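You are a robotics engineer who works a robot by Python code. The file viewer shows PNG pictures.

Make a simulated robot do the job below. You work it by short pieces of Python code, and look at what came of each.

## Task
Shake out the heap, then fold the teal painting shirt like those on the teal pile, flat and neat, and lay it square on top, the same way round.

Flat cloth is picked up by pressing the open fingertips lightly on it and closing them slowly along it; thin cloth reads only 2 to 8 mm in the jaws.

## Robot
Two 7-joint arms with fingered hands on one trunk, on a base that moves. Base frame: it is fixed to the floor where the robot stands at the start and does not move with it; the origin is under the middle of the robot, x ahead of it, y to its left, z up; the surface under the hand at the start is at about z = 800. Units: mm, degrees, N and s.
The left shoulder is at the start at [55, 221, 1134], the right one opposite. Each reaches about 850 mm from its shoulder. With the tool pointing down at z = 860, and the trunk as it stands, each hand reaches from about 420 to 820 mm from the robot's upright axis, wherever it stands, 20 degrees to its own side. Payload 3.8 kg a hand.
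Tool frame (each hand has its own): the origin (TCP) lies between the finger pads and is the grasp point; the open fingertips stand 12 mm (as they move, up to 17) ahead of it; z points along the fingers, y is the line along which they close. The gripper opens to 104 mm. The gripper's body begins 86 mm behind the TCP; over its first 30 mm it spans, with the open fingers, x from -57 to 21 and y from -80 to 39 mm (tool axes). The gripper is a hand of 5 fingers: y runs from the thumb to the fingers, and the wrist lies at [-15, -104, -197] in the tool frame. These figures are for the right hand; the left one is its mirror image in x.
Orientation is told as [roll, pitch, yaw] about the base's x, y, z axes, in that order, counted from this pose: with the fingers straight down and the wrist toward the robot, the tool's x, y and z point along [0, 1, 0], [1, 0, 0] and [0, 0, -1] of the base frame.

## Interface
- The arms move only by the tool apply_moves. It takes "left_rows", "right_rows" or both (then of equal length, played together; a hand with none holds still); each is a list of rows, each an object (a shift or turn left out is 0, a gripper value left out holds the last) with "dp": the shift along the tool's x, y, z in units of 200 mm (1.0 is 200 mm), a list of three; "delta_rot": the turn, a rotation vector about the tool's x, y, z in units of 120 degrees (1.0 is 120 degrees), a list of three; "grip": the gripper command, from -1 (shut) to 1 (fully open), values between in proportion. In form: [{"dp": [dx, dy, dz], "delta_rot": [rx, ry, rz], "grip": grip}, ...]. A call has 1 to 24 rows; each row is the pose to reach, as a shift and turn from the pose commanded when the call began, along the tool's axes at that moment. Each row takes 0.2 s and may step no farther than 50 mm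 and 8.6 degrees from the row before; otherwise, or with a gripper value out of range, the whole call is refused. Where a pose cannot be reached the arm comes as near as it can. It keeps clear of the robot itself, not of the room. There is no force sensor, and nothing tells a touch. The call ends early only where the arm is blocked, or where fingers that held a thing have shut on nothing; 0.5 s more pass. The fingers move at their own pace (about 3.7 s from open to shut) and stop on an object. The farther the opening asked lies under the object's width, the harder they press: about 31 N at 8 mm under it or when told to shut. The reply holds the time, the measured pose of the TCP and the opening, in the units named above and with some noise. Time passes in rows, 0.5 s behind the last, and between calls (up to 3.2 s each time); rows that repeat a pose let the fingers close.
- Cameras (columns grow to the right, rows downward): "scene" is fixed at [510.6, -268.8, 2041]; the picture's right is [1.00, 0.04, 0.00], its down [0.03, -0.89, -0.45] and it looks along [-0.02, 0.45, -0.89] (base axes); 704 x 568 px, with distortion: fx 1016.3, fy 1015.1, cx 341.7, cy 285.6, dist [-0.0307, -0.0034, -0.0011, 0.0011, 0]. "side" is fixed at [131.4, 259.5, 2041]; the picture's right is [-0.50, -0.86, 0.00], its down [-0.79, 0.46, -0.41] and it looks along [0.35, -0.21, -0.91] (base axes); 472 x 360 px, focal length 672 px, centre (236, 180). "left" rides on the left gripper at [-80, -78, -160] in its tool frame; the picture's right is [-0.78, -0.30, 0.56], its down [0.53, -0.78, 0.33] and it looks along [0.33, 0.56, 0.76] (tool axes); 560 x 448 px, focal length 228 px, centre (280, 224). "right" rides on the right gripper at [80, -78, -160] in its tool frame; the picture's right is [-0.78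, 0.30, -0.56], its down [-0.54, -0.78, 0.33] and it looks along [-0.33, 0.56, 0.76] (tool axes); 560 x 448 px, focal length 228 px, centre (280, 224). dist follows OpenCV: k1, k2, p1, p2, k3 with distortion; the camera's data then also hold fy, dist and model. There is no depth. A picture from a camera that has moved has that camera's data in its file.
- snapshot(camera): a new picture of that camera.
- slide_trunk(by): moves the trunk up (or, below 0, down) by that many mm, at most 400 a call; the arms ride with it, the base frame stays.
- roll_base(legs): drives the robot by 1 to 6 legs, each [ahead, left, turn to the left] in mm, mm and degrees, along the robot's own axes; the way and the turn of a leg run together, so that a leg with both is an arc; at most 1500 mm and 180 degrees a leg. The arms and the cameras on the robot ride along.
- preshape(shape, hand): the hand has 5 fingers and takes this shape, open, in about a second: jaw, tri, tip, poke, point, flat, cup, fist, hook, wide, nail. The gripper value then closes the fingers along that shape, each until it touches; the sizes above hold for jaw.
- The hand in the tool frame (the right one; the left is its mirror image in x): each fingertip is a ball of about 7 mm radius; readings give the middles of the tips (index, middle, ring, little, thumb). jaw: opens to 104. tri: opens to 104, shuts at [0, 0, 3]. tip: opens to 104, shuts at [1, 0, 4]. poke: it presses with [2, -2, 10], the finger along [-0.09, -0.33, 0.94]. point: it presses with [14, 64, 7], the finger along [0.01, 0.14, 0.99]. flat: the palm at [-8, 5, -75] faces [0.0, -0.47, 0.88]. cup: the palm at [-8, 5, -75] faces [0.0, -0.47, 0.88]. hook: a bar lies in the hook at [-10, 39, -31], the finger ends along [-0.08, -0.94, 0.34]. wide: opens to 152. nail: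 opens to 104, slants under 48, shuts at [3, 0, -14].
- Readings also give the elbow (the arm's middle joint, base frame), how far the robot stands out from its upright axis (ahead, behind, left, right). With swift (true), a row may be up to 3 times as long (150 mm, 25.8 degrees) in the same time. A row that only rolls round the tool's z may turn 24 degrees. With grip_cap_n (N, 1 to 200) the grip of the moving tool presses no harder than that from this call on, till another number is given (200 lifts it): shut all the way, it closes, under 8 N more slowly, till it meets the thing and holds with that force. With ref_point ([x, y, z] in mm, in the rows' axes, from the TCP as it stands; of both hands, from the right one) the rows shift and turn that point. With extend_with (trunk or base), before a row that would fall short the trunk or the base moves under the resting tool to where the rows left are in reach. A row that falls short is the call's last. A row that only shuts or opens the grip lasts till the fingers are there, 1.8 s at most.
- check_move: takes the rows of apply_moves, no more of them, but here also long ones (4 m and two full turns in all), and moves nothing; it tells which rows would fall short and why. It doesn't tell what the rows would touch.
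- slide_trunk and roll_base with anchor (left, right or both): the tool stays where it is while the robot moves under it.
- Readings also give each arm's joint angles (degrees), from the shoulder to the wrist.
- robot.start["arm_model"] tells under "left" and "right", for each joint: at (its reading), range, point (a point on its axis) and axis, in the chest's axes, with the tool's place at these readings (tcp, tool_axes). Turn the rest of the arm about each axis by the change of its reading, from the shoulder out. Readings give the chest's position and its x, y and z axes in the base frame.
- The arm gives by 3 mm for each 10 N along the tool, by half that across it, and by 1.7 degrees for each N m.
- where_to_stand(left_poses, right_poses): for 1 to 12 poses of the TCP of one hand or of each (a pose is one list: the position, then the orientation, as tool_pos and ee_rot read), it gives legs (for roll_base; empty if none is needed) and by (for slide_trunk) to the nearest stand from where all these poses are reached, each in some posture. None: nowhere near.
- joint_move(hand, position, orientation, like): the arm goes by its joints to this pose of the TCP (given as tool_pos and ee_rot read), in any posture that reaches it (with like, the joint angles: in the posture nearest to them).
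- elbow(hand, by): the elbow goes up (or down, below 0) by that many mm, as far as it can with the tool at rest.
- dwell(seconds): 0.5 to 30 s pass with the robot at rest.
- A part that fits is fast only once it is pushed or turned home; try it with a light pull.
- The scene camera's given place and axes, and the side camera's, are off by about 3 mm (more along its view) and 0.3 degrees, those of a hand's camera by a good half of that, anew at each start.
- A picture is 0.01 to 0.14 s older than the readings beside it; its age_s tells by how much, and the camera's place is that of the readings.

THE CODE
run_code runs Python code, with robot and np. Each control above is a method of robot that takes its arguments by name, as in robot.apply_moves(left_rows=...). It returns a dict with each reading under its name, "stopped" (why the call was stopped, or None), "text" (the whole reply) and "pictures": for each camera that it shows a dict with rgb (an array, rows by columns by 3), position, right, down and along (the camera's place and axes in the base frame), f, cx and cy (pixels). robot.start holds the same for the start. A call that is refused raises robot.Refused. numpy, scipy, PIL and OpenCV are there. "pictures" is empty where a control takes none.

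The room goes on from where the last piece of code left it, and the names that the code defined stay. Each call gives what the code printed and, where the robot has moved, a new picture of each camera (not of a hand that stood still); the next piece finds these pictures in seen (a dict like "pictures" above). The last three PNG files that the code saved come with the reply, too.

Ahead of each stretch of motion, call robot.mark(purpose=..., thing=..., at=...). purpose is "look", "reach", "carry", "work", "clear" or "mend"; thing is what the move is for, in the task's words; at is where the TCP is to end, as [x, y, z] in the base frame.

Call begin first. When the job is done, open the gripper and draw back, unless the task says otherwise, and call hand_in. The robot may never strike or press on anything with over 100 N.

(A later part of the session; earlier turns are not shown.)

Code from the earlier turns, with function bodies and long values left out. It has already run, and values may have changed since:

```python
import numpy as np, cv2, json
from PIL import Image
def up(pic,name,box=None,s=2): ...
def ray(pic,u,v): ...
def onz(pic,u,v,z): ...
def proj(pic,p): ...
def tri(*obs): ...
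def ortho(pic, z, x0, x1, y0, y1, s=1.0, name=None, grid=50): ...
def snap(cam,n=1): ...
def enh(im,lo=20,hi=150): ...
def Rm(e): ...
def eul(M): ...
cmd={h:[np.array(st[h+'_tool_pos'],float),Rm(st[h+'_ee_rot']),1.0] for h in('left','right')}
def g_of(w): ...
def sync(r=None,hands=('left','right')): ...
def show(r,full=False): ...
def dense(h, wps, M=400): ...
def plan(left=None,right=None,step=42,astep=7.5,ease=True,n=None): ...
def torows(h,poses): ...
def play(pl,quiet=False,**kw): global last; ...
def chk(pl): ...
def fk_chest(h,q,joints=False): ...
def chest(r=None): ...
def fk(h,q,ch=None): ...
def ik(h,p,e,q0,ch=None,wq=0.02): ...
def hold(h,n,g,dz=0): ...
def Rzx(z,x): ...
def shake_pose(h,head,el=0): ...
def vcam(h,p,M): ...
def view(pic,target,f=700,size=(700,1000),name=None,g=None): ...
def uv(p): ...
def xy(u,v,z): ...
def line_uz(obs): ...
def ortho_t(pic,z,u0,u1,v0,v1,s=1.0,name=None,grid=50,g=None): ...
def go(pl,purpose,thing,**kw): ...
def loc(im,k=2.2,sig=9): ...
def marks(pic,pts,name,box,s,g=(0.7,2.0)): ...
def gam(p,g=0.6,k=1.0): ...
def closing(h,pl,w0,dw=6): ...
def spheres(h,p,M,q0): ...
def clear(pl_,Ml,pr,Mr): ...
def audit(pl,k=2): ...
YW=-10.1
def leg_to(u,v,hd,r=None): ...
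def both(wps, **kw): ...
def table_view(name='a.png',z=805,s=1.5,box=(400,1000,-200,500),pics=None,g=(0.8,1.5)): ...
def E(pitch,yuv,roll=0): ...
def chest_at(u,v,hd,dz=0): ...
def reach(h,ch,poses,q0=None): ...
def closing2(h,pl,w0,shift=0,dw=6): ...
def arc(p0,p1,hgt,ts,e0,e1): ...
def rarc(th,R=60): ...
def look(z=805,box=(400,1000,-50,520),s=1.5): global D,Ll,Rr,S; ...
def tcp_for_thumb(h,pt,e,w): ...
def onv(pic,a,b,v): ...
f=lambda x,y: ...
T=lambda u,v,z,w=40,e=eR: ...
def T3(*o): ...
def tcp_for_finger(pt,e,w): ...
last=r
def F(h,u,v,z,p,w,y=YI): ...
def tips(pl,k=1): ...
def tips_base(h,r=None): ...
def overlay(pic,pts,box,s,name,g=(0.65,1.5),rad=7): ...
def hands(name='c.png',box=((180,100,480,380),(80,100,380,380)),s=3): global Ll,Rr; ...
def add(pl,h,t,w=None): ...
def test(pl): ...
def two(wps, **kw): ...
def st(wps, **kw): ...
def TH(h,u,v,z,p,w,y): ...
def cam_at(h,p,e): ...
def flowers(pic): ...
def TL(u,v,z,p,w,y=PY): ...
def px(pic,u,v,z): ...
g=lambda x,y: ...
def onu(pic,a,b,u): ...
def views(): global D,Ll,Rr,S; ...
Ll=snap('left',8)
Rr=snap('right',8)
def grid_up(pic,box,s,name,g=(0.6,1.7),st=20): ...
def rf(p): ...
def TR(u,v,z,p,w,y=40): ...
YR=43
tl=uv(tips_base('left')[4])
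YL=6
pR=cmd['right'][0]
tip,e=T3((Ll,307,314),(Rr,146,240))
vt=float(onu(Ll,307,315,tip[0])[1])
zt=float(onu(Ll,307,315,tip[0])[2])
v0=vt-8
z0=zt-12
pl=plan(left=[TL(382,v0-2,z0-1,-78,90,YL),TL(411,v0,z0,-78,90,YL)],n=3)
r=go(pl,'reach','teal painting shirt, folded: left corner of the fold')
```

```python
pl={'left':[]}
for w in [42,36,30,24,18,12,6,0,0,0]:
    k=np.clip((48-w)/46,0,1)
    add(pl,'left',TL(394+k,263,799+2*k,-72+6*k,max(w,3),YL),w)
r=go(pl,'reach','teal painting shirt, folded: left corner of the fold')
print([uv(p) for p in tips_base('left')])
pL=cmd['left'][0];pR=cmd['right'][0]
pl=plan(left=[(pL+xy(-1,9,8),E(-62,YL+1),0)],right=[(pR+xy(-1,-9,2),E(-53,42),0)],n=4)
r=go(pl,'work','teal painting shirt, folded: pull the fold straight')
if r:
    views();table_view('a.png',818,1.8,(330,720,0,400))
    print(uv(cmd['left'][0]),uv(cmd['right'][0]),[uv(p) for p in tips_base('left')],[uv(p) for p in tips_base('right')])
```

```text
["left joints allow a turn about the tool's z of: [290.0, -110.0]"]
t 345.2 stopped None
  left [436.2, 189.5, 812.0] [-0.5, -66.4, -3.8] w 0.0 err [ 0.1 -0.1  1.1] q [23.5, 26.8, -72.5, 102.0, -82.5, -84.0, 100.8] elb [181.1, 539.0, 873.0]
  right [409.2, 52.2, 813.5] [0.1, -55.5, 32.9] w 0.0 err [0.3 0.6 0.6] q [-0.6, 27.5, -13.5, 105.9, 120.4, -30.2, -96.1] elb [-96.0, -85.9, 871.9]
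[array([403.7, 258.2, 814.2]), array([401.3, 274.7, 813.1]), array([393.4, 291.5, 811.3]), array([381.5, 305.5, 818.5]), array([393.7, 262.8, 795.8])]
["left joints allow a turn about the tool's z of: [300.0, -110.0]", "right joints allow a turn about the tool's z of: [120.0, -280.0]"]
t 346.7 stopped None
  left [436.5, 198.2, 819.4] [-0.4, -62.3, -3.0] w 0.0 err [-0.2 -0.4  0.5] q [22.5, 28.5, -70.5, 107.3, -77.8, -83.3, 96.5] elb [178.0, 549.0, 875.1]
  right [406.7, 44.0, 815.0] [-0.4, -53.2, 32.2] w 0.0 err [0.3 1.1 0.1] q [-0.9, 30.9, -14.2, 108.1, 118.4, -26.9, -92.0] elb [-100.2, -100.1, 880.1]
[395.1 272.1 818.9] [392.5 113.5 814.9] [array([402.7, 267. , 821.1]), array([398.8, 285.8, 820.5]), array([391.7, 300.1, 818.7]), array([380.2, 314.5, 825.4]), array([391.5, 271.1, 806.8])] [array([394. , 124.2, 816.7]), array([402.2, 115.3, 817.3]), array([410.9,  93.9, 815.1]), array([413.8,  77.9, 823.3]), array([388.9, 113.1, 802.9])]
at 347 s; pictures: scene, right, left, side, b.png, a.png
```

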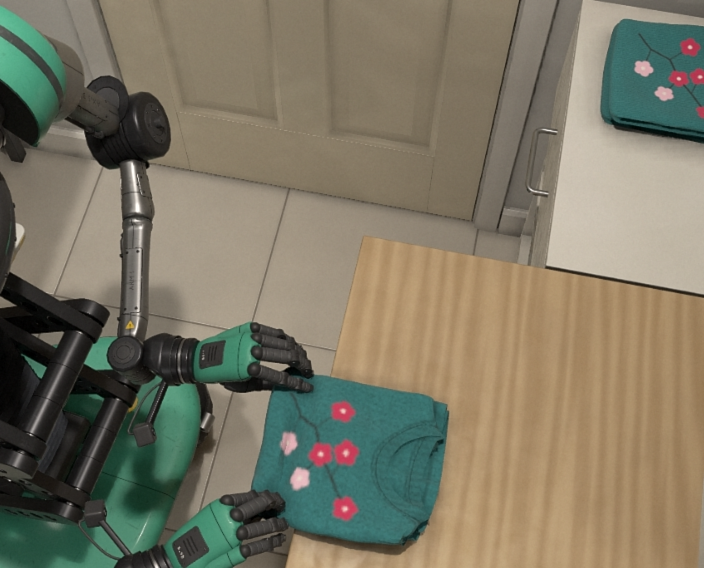

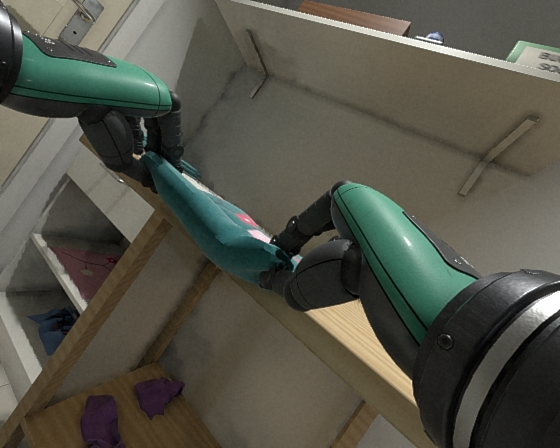

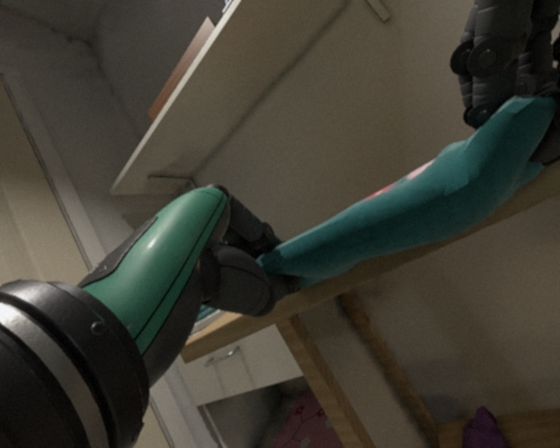

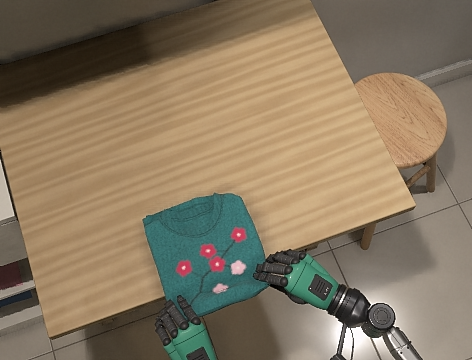

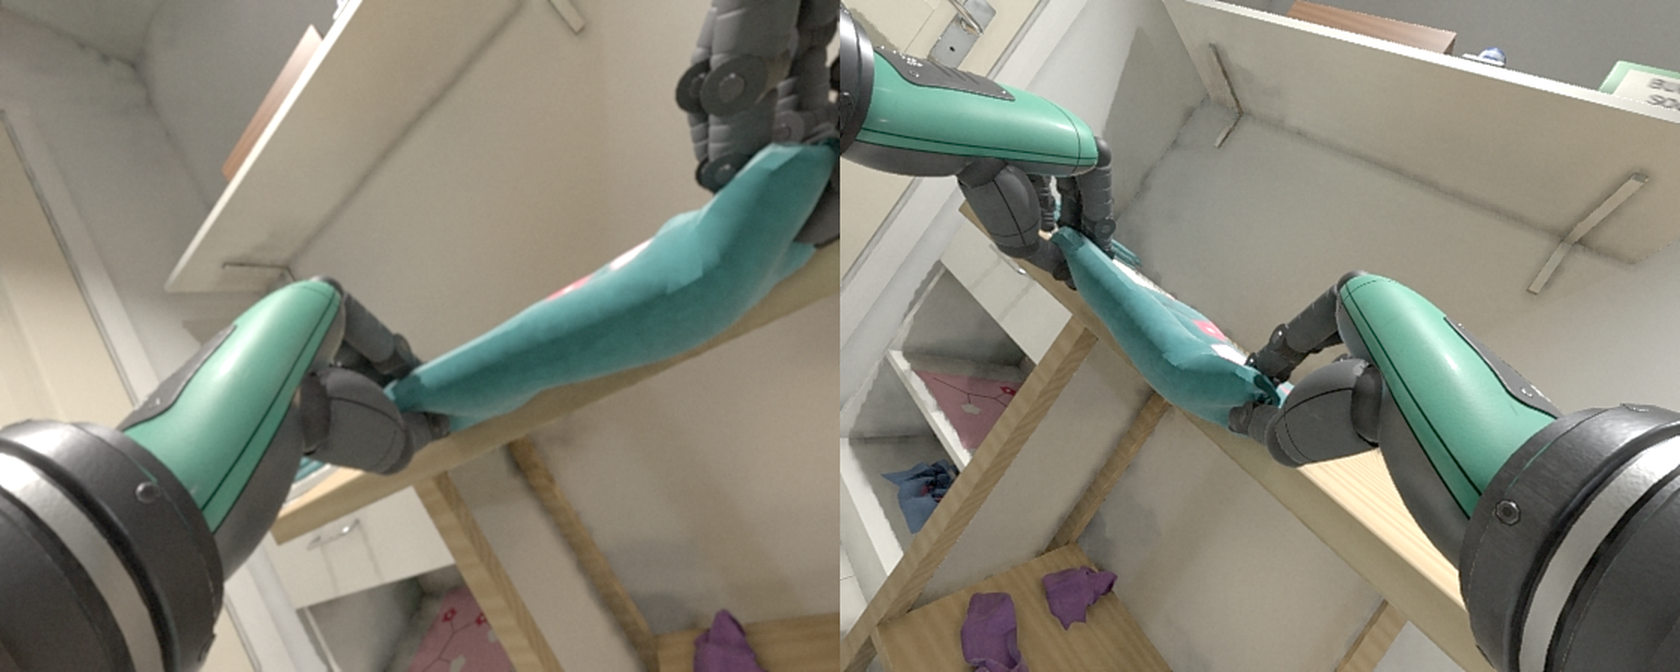

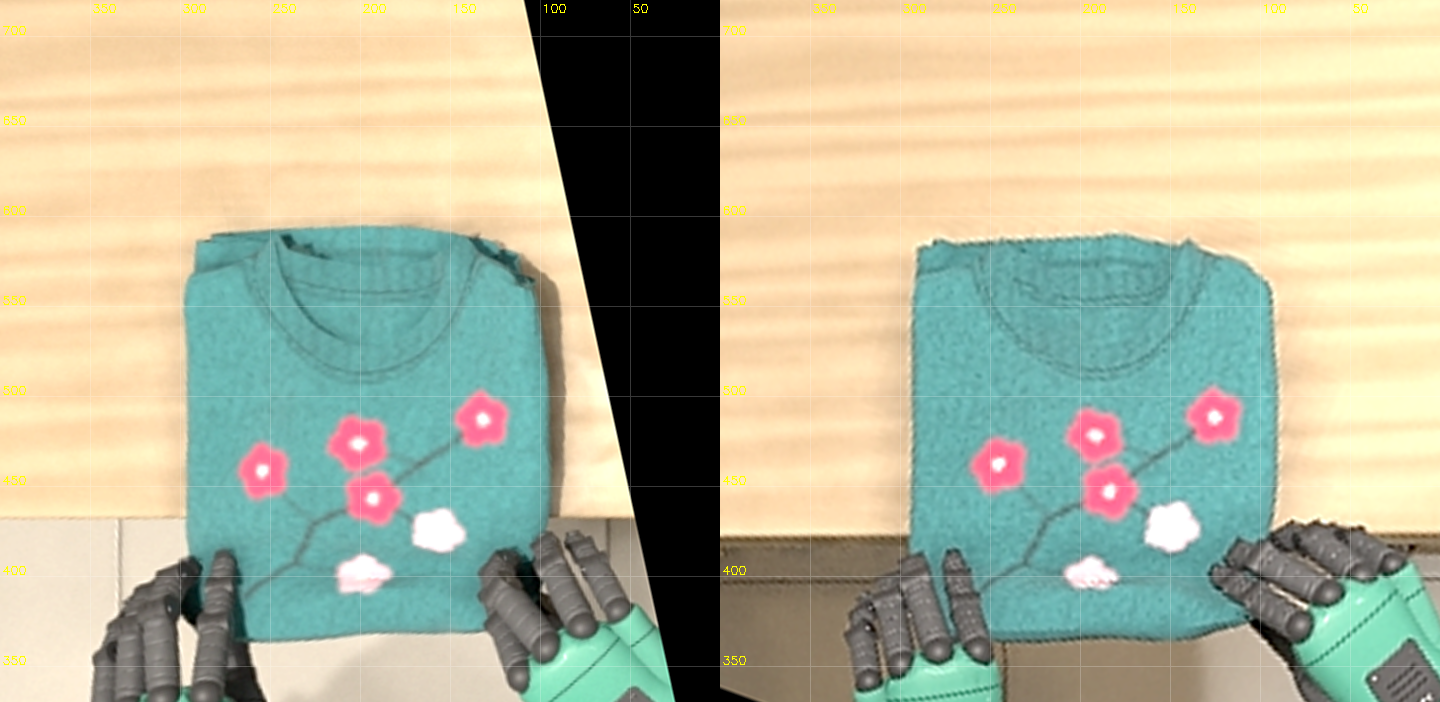

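```python
HSP=79.8
def carry(wps,**kw):
    # (u, vc, z, pitchL, pitchR, yawL, yawR, turn)
    Lw=[];Rw=[]
    for u,vc,z,pL,pR,yL,yR,tn in wps:
        a=np.radians(tn-0.9);du,dv=-np.sin(a)*HSP,np.cos(a)*HSP
        Lw.append((xy(u+du,vc+dv,z+2),E(pL,yL+tn),0));Rw.append((xy(u-du,vc-dv,z-2),E(pR,yR+tn),0))
    return plan(left=Lw,right=Rw,**kw)
pl=carry([(394,193,855,-56,-50,7,42,0),(412,193,908,-49,-46,8,41,0),(446,193,955,-44,-42,8,40,0),(487,193,996,-40,-39,9,39,0),(520,193,1032,-38,-37,9,38,0),(540,193,1075,-37,-36,9,38,0)],step=26)
audit(pl,4);print(test(pl))
ch=chest_at(198,505,18)
for h,v,y,q0 in(('left',944,9,[70,20,-40,50,30,-70,20]),('right',785,38,[70,30,-45,50,40,-70,0])):
    for x in reach(h,ch,[(xy(950,v,1060),E(-38,y)),(xy(860,v,985),E(-44,y)),(xy(765,v,862),E(-55,y))],q0): print(h,x)
r=go(pl,'carry','teal painting shirt, folded')
if r:
    views()
```

```text
[395.1 272.5 831.7] [392.6 113.5 827.7] sep 159 (58, (6, 6), 0.0, 0.0)
[423.8 272.8 927.8] [421.3 113.2 923.8] sep 160 (47, (6, 6), 0.1, 0.2)
[ 493.1  272.8 1002.9] [490.6 113.2 998.9] sep 160 (37, (6, 6), 0.1, 0.2)
[ 541.3  272.8 1077. ] [ 538.7  113.2 1073. ] sep 160 (33, (6, 6), 0.1, 0.2)
[ 541.3  272.8 1077. ] [ 538.7  113.2 1073. ] sep 160 (33, (6, 6), 0.1, 0.2)
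every row is in reach
left ([82, 15, -36, 44, 35, -33, 5], 0.0, [431, 875, 1074])
left ([51, 27, -24, 81, 22, -32, 16], 0.0, [335, 906, 955])
left ([20, 25, -10, 91, 15, -5, 11], 0.0, [220, 866, 876])
right ([80, 0, -42, 50, 21, -37, 20], 0.0, [583, 415, 1062])
right ([55, 3, -39, 80, -4, -39, 33], 0.0, [533, 381, 946])
right ([18, -16, -22, 86, -34, -8, 22], 0.1, [356, 417, 863])
["left joints allow a turn about the tool's z of: [240.0, -70.0]", "right joints allow a turn about the tool's z of: [10.0, -160.0]"]
t 350.4 stopped None
  left [580.1, 173.6, 1077.7] [-0.2, -37.1, -0.9] w 0.0 err [-0.6 -0.   0.7] q [58.4, 13.4, -40.4, 110.4, -16.6, -93.5, 47.2] elb [315.1, 440.1, 965.1]
  right [549.9, 17.4, 1072.9] [-0.2, -36.2, 28.1] w 0.0 err [-0.4  0.4 -0.1] q [134.1, 46.4, -129.2, 100.1, 150.9, -2.3, -39.8] elb [80.8, -207.1, 1245.1]
at 352 s; pictures: scene, right, left, side, b.png
```

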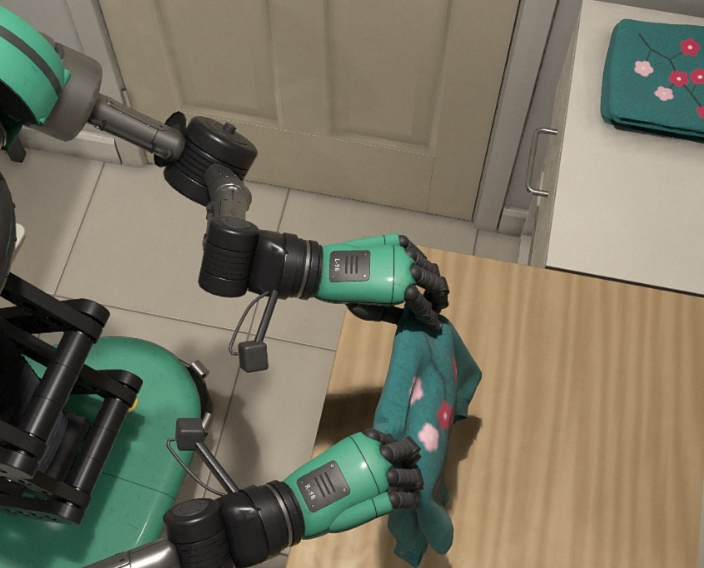

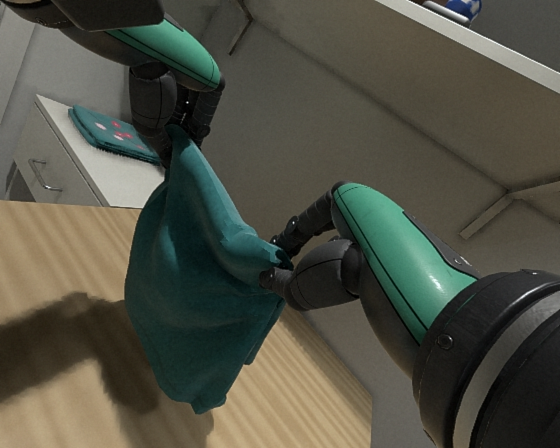

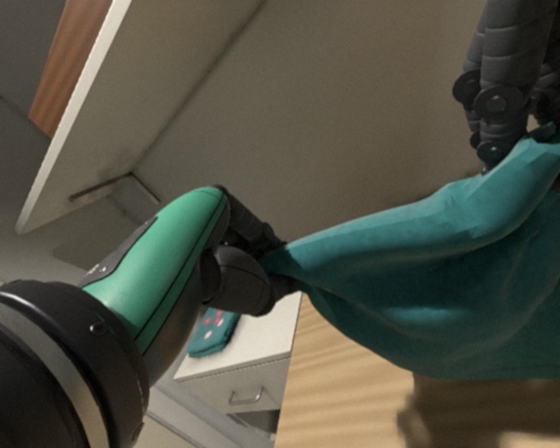

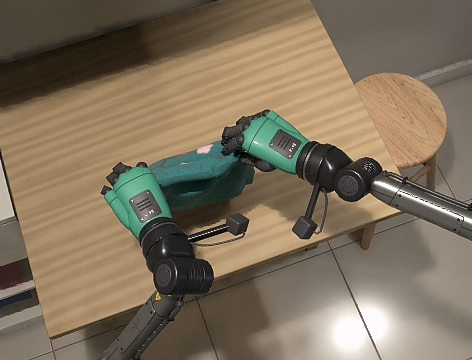

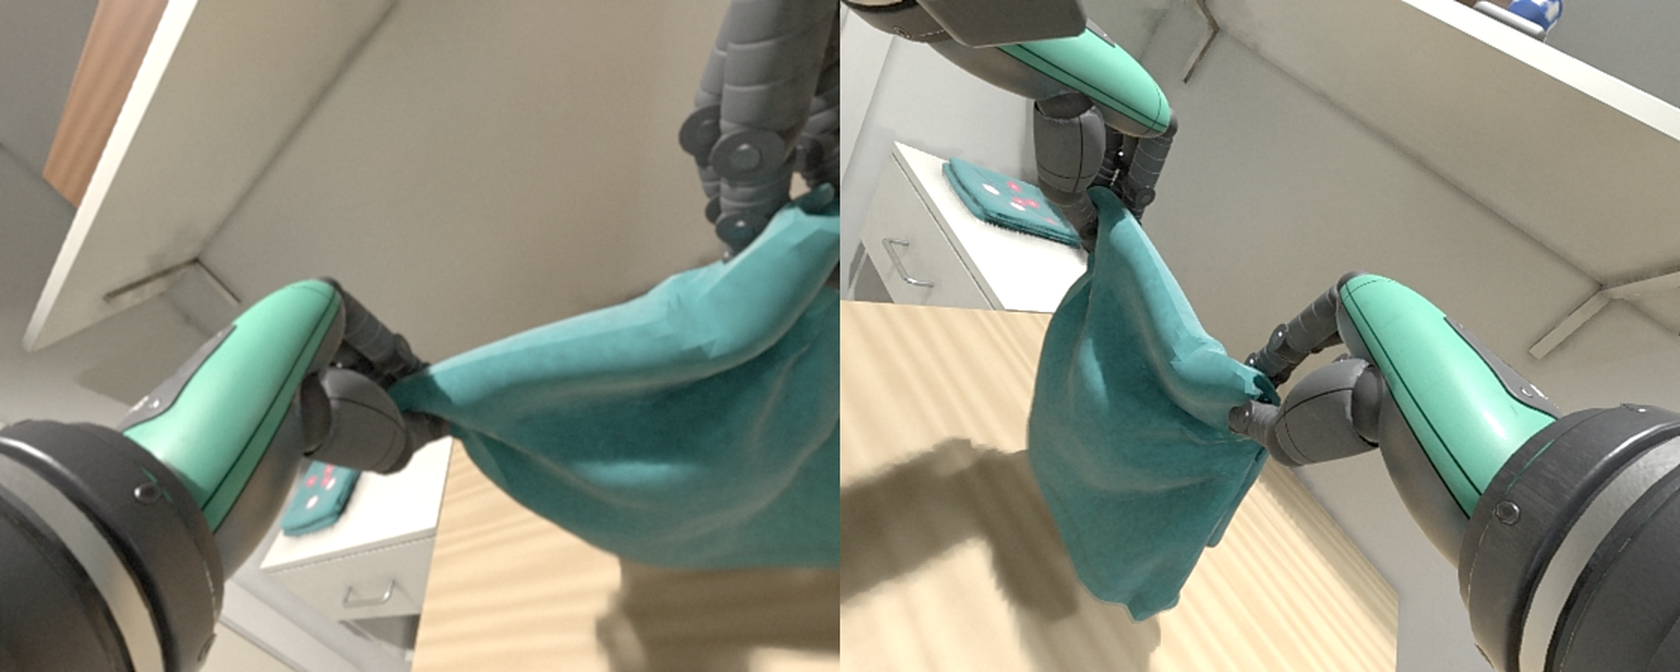

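```python
Ll=snap('left',6);Rr=snap('right',6);S=snap('scene',6);D=snap('side',6)
grid_up(S,(350,290,520,568),4,'a.png');grid_up(D,(120,110,290,240),7,'b.png');grid_up(Rr,(20,80,320,430),3,'c.png')
```

```text
at 354 s; pictures: a.png, b.png, c.png
```

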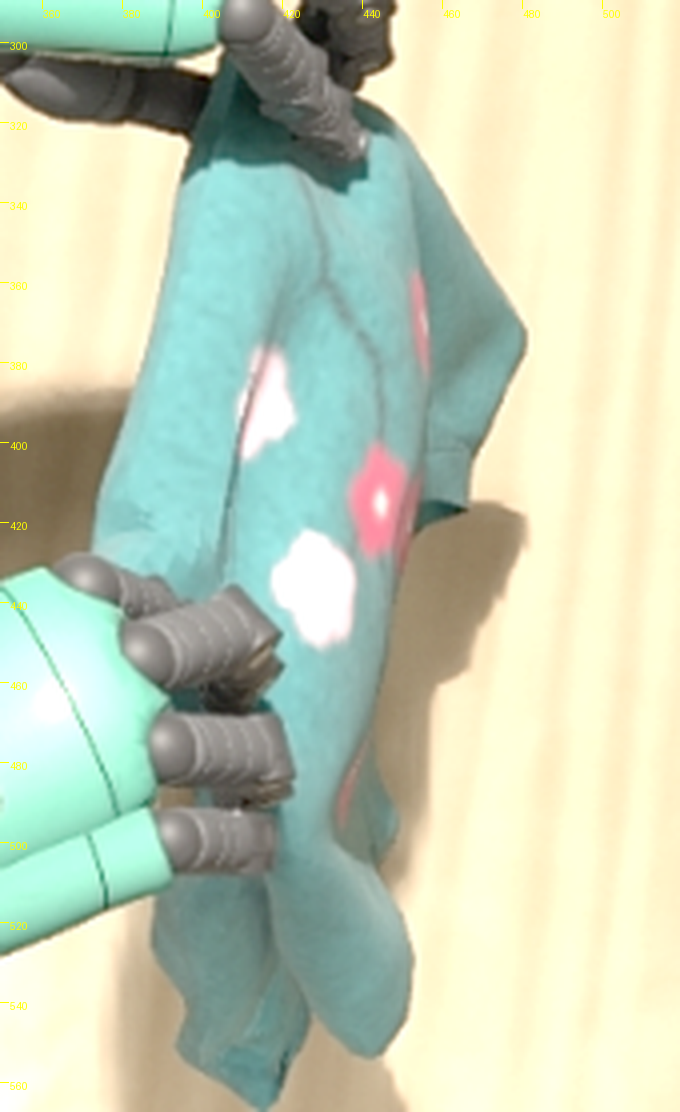

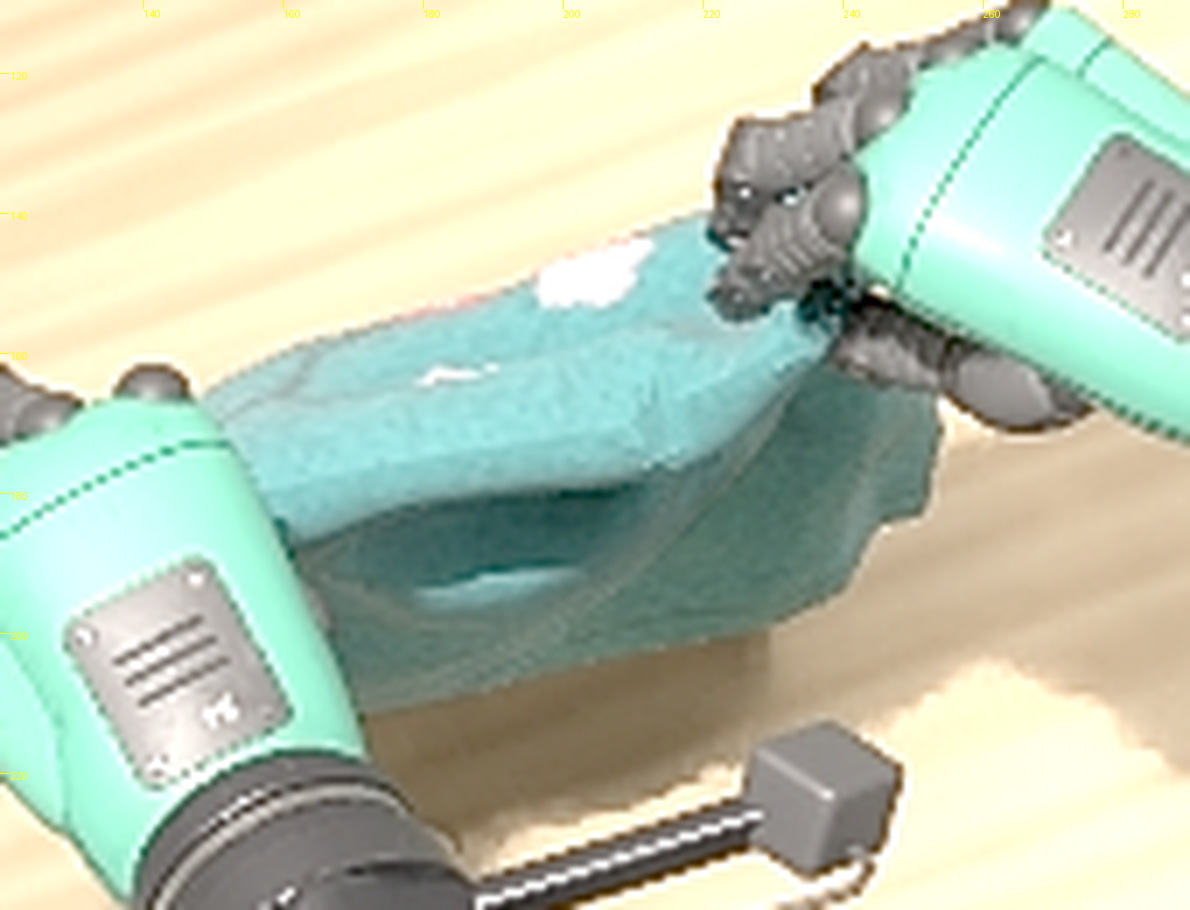

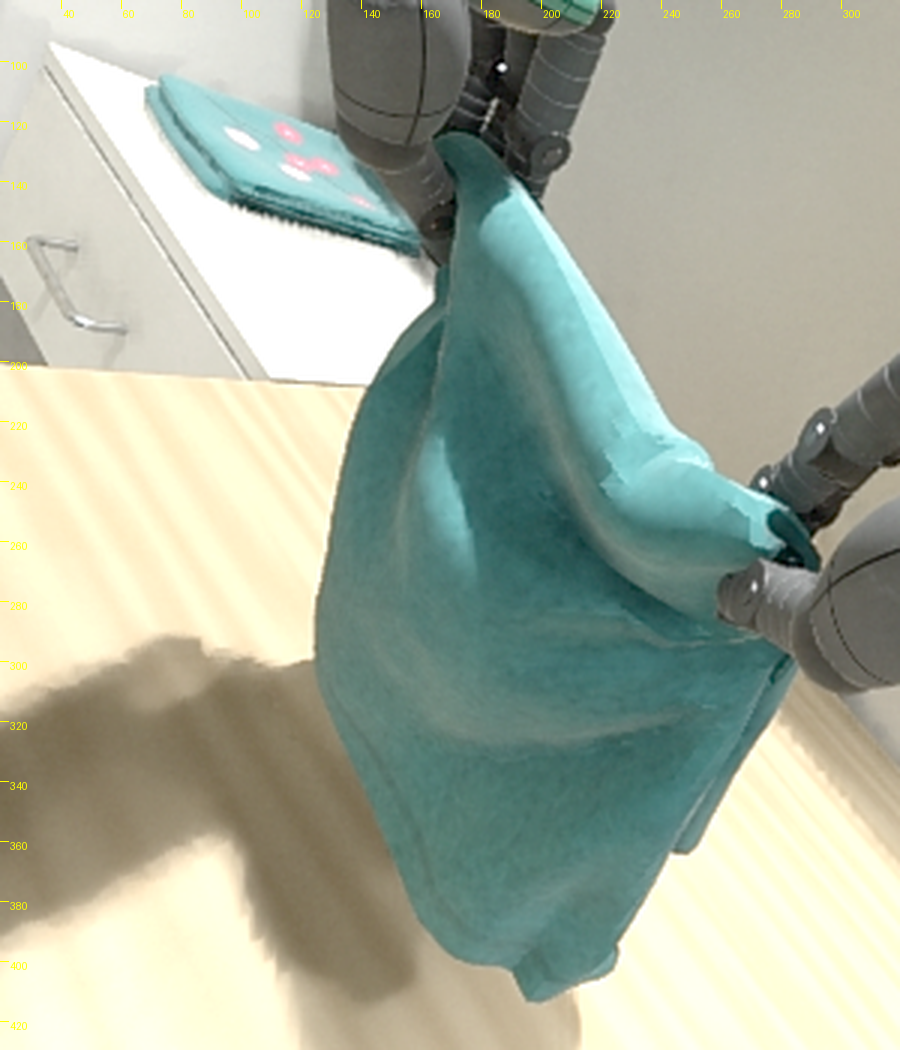

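```python
import inspect
views()
print(last['text'])
```

```text
time_s: 350.4
left_tool_pos: [580.1, 173.6, 1077.7]
left_ee_rot: [-0.2, -37.1, -0.9]
left_gripper_width: 0.0
left_shape: jaw
left_fingertips: [[-6.9, 3.8, 4.8], [13.6, 3.6, 4.3], [27.8, -2.2, 0.8], [44.2, 1.0, -11.4], [0.4, -12.9, 3.5]]
left_joint angles: [58.4, 13.4, -40.4, 110.4, -16.6, -93.5, 47.2]
left_elbow: [315.1, 440.1, 965.1]
right_tool_pos: [549.9, 17.4, 1072.9]
right_ee_rot: [-0.2, -36.2, 28.1]
right_gripper_width: 0.0
right_shape: jaw
right_fingertips: [[6.2, 5.8, 4.9], [-5.9, 6.3, 4.7], [-27.6, -0.2, -0.3], [-41.5, 1.2, -12.0], [1.3, -13.1, 4.0]]
right_joint angles: [134.1, 46.4, -129.2, 100.1, 150.9, -2.3, -39.8]
right_elbow: [80.8, -207.1, 1245.1]
left joints allow a turn about the tool's z of: [240.0, -70.0]
right joints allow a turn about the tool's z of: [10.0, -160.0]
trunk travel left (down, up): [-214.0, 242.0]
robot x, y, heading: [-36.7, 258.6, -16.0]
stands out: [670.0, 370.0, 350.0, 500.0]
chest position: [-22.5, 256.8, 1140.9]
chest axes: [[0.9492, -0.274, -0.1545], [0.2773, 0.9608, 0.0002], [0.1484, -0.043, 0.988]]
at 354 s; pictures: b.png
```

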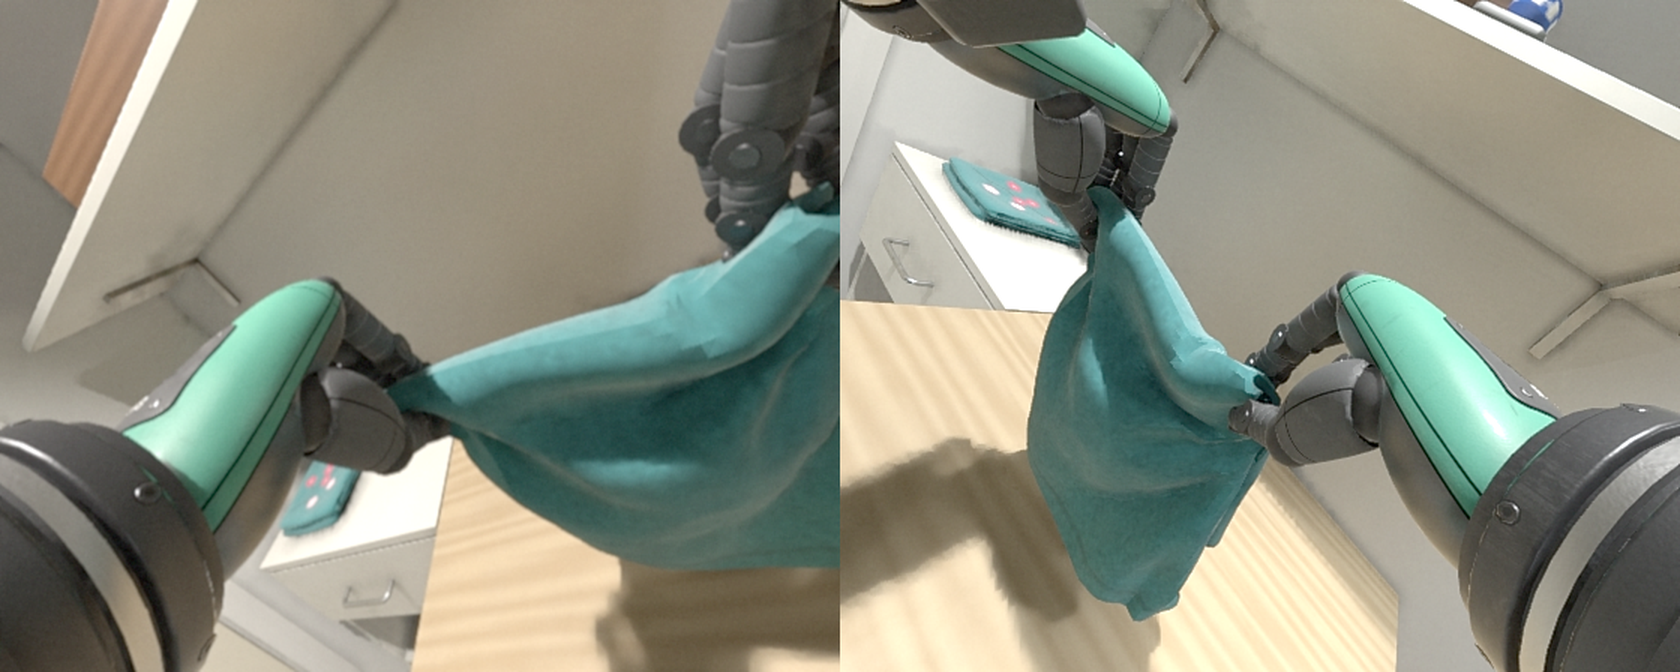

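```python
Image.fromarray(gam(S,0.8,1.3)).resize((1408,1136),Image.LANCZOS).save('a.png')
Image.fromarray(gam(D,0.8,1.3)).resize((1416,1080),Image.LANCZOS).save('c.png')
leg=leg_to(198,505,YW+18);print(leg)
x,y,h=last['robot x, y, heading']
# path of base & hands along the arc
for s in np.linspace(0,1,7):
    dh=np.radians(leg[2]*s);h0=np.radians(h)
    if s==0: d=np.zeros(2)
    else:
        A=np.array([[np.sin(dh),-(1-np.cos(dh))],[1-np.cos(dh),np.sin(dh)]])/dh
        d=A@np.array(leg[:2])*s
    R0=np.array([[np.cos(h0),-np.sin(h0)],[np.sin(h0),np.cos(h0)]]);p=np.array([x,y])+R0@d
    R1=np.array([[np.cos(dh),-np.sin(dh)],[np.sin(dh),np.cos(dh)]])
    f=lambda q:uv(np.r_[p+R1@(np.array(q[:2])-[x,y]),q[2]]).round()
    hd=h0+dh;bar=np.r_[p+175*np.array([np.cos(hd),np.sin(hd)])+125*np.array([np.sin(hd),-np.cos(hd)]),750]
    print(round(s,2),uv(np.r_[p,0]).round(),'L',f(last['left_tool_pos']),'R',f(last['right_tool_pos']),'elL',f(last['left_elbow']),'elR',f(last['right_elbow']),'bar',uv(bar).round())
```

```text
[307.2173182475761, 227.603161545763, 23.9]
0.0 [-82. 248.   0.] L [ 541.  273. 1078.] R [ 538.  114. 1073.] elL [233. 488. 965.] elR [ 116. -190. 1245.] bar [ 80. 106. 750.]
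0.17 [-28. 282.   0.] L [ 591.  350. 1078.] R [ 600.  191. 1073.] elL [269. 544. 965.] elR [ 200. -141. 1245.] bar [143. 152. 750.]
0.33 [ 23. 320.   0.] L [ 636.  431. 1078.] R [ 656.  273. 1073.] elL [302. 602. 965.] elR [ 280.  -86. 1245.] bar [203. 202. 750.]
0.5 [ 72. 362.   0.] L [ 675.  515. 1078.] R [ 706.  359. 1073.] elL [330. 662. 965.] elR [ 355.  -26. 1245.] bar [259. 256. 750.]
0.67 [117. 407.   0.] L [ 709.  601. 1078.] R [ 750.  447. 1073.] elL [354. 724. 965.] elR [ 427.   40. 1245.] bar [311. 314. 750.]
0.83 [159. 454.   0.] L [ 736.  689. 1078.] R [ 788.  539. 1073.] elL [373. 788. 965.] elR [ 494.  110. 1245.] bar [359. 376. 750.]
1.0 [198. 505.   0.] L [ 757.  779. 1078.] R [ 819.  633. 1073.] elL [388. 852. 965.] elR [ 556.  185. 1245.] bar [403. 440. 750.]
at 354 s; pictures: a.png, c.png
```

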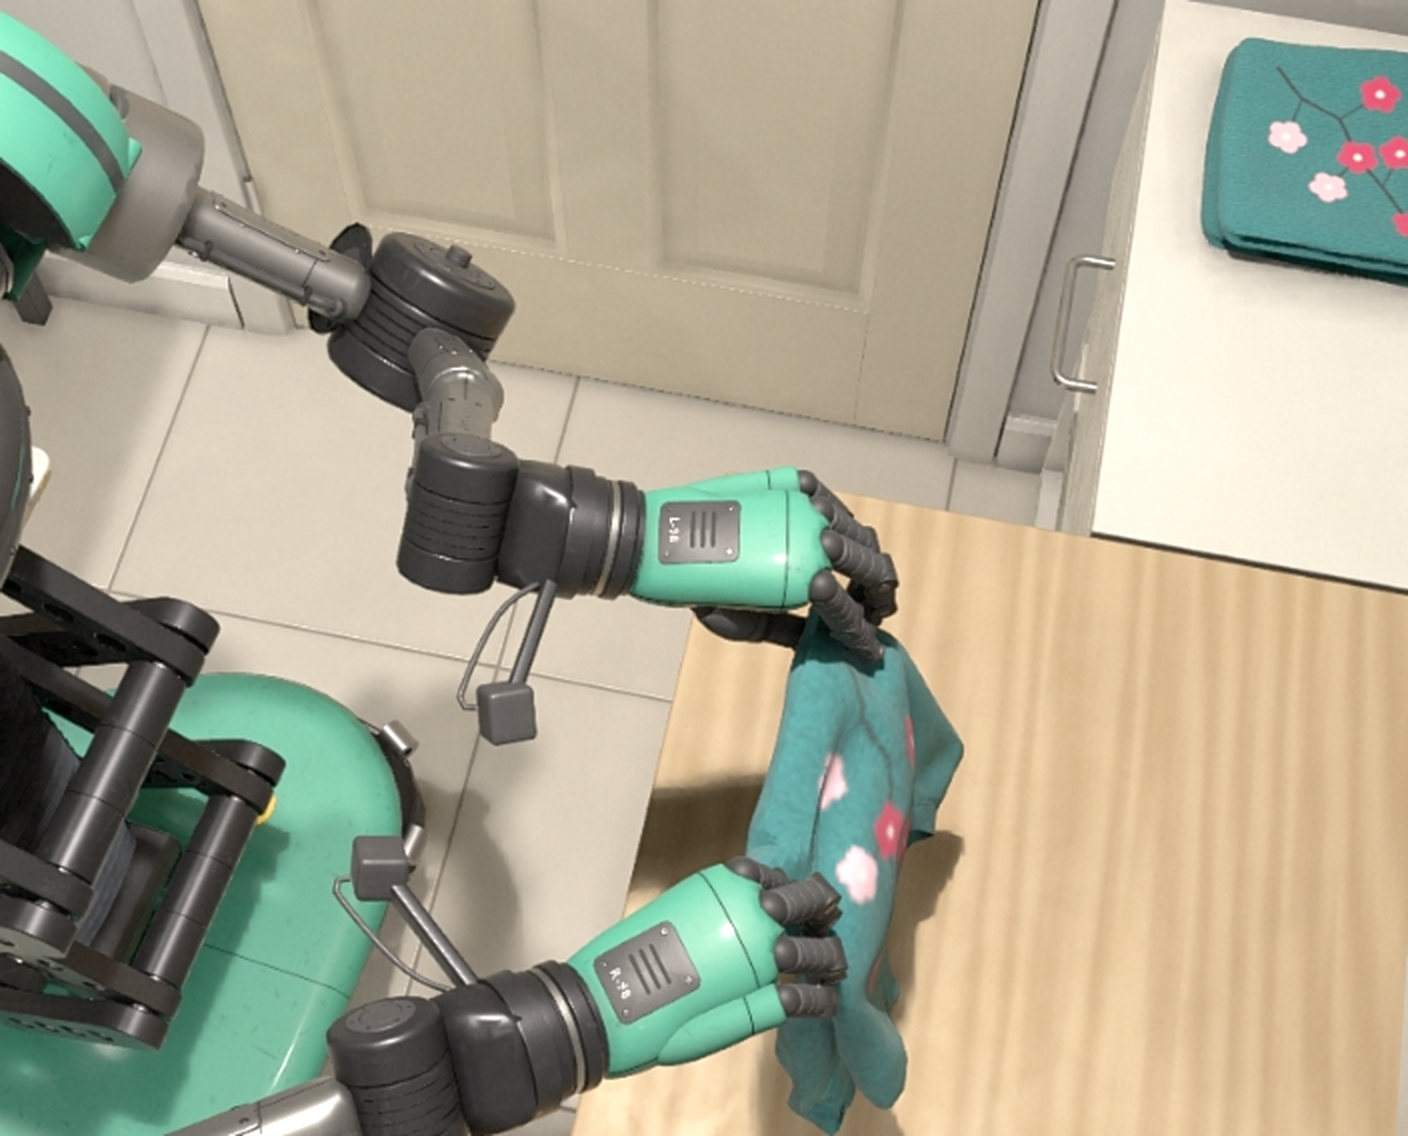

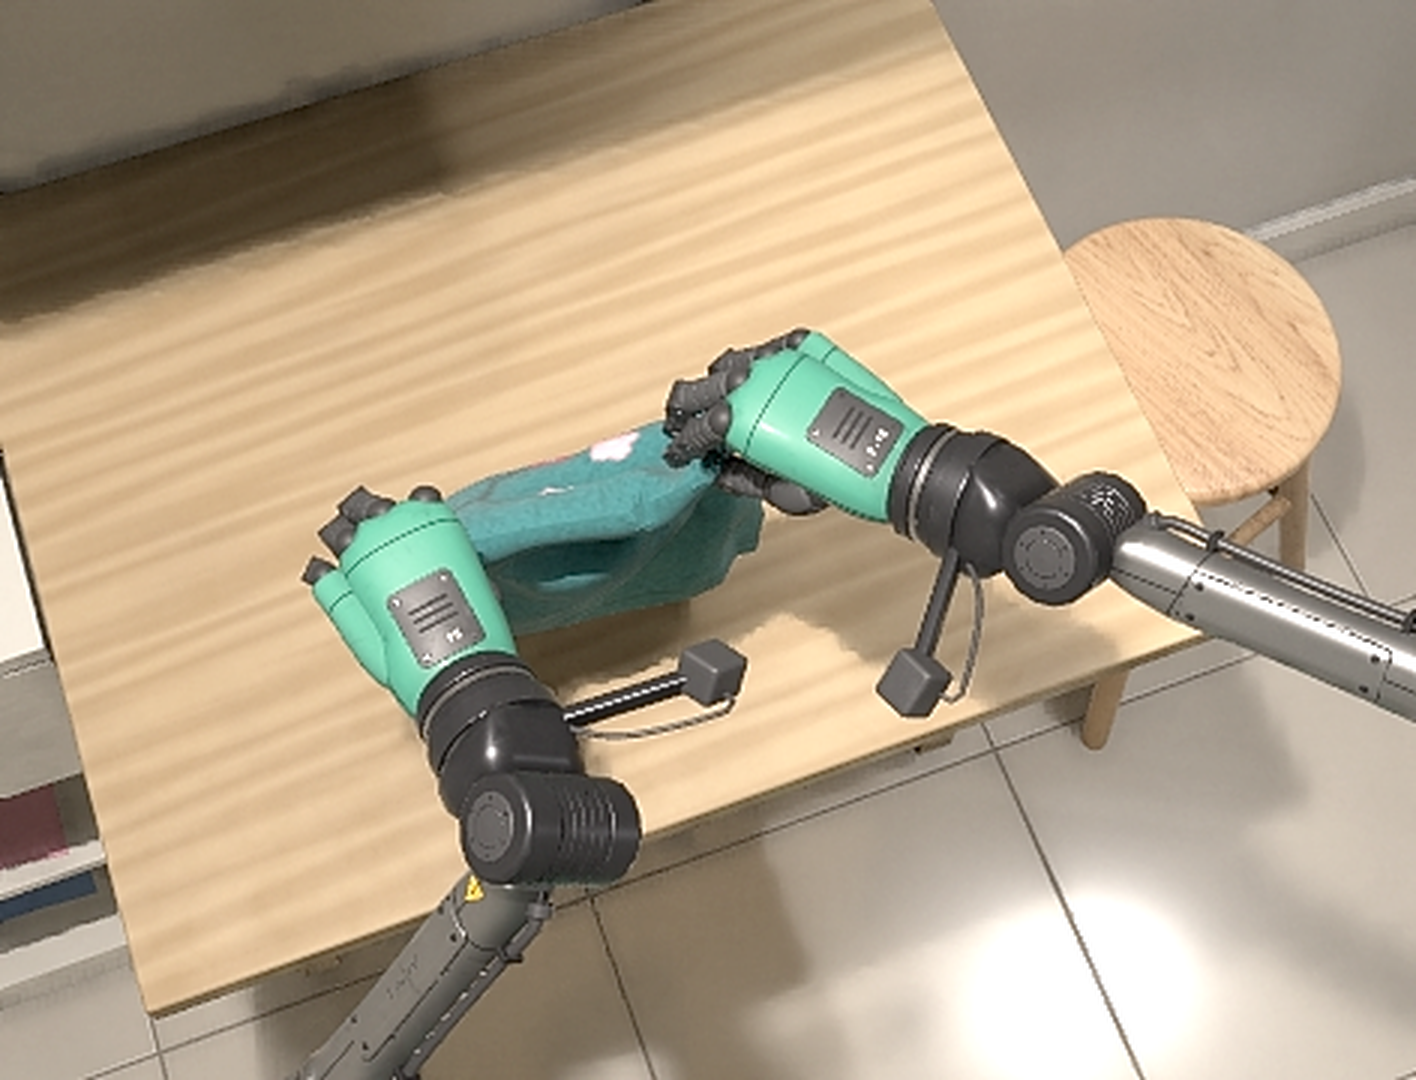

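```python
print('right leg foot',uv(onz(D,1095/3,742/3,0)))
for z in (100,150,200,250):
    pts=[(230,675),(330,700),(385,760),(402,830),(380,930),(335,1010),(420,790),(422,840),(405,730)]
    x,y,h=last['robot x, y, heading'];a=np.radians(h)
    out=[]
    for px,py in pts:
        p=onz(S,px/2,py/2,z)[:2]-[x,y]
        out.append((round(p[0]*np.cos(a)+p[1]*np.sin(a)),round(-p[0]*np.sin(a)+p[1]*np.cos(a))))
    print(z,out)
print(robot.start['text'][:1500])
Image.fromarray(gam({'rgb':robot.start['pictures']['scene']['rgb']},0.8,1.3)).resize((1408,1136),Image.LANCZOS).save('a.png')
Image.fromarray(gam({'rgb':robot.start['pictures']['side']['rgb']},0.8,1.3)).resize((1416,1080),Image.LANCZOS).save('c.png')
```

```text
right leg foot [ 578.8 -340.8    0. ]
100 [(-45, 312), (66, 319), (145, 274), (189, 209), (207, 106), (195, 18), (191, 255), (212, 206), (152, 312)]
150 [(-26, 295), (81, 301), (158, 258), (202, 195), (219, 94), (207, 8), (203, 239), (224, 191), (166, 295)]
200 [(-8, 278), (97, 284), (172, 242), (214, 180), (231, 82), (220, -1), (216, 224), (236, 177), (179, 277)]
250 [(11, 261), (112, 267), (186, 226), (226, 166), (243, 70), (232, -11), (228, 208), (248, 162), (192, 260)]
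time_s: 0.0
left_tool_pos: [458.4, 379.4, 1094.5]
left_ee_rot: [-0.2, 0.2, -0.5]
left_gripper_width: 103.7
left_shape: jaw
left_fingertips: [[-6.1, 58.1, 2.4], [10.9, 59.0, 4.3], [27.8, 59.9, -0.6], [42.8, 56.7, -19.0], [0.1, -58.8, 1.6]]
left_joint angles: [43.4, 68.5, 4.7, 115.6, 71.8, -100.8, 22.3]
left_elbow: [138.0, 493.9, 1063.9]
right_tool_pos: [533.2, -140.5, 1143.7]
right_ee_rot: [0.1, 0.3, -0.4]
right_gripper_width: 103.7
right_shape: jaw
right_fingertips: [[5.6, 58.6, 3.4], [-11.6, 58.7, 4.0], [-29.1, 59.8, 0.0], [-43.0, 57.7, -19.2], [0.1, -59.4, 1.8]]
right_joint angles: [111.4, 44.3, -69.9, 102.9, -106.2, 96.4, -125.0]
right_elbow: [275.0, -405.0, 1193.1]
trunk travel left (down, up): [-213.0, 244.0]
robot x, y, heading: [-0.1, 2.1, 0.0]
stands out: [610.0, 320.0, 570.0, 480.0]
chest position: [15.3, -0.2, 1139.7]
chest axes: [[0.9878, 0.0, -0.1559], [0.0, 1.0, -0.0001], [0.1559, 0.0001, 0.9878]]
at 354 s; pictures: a.png, c.png
```

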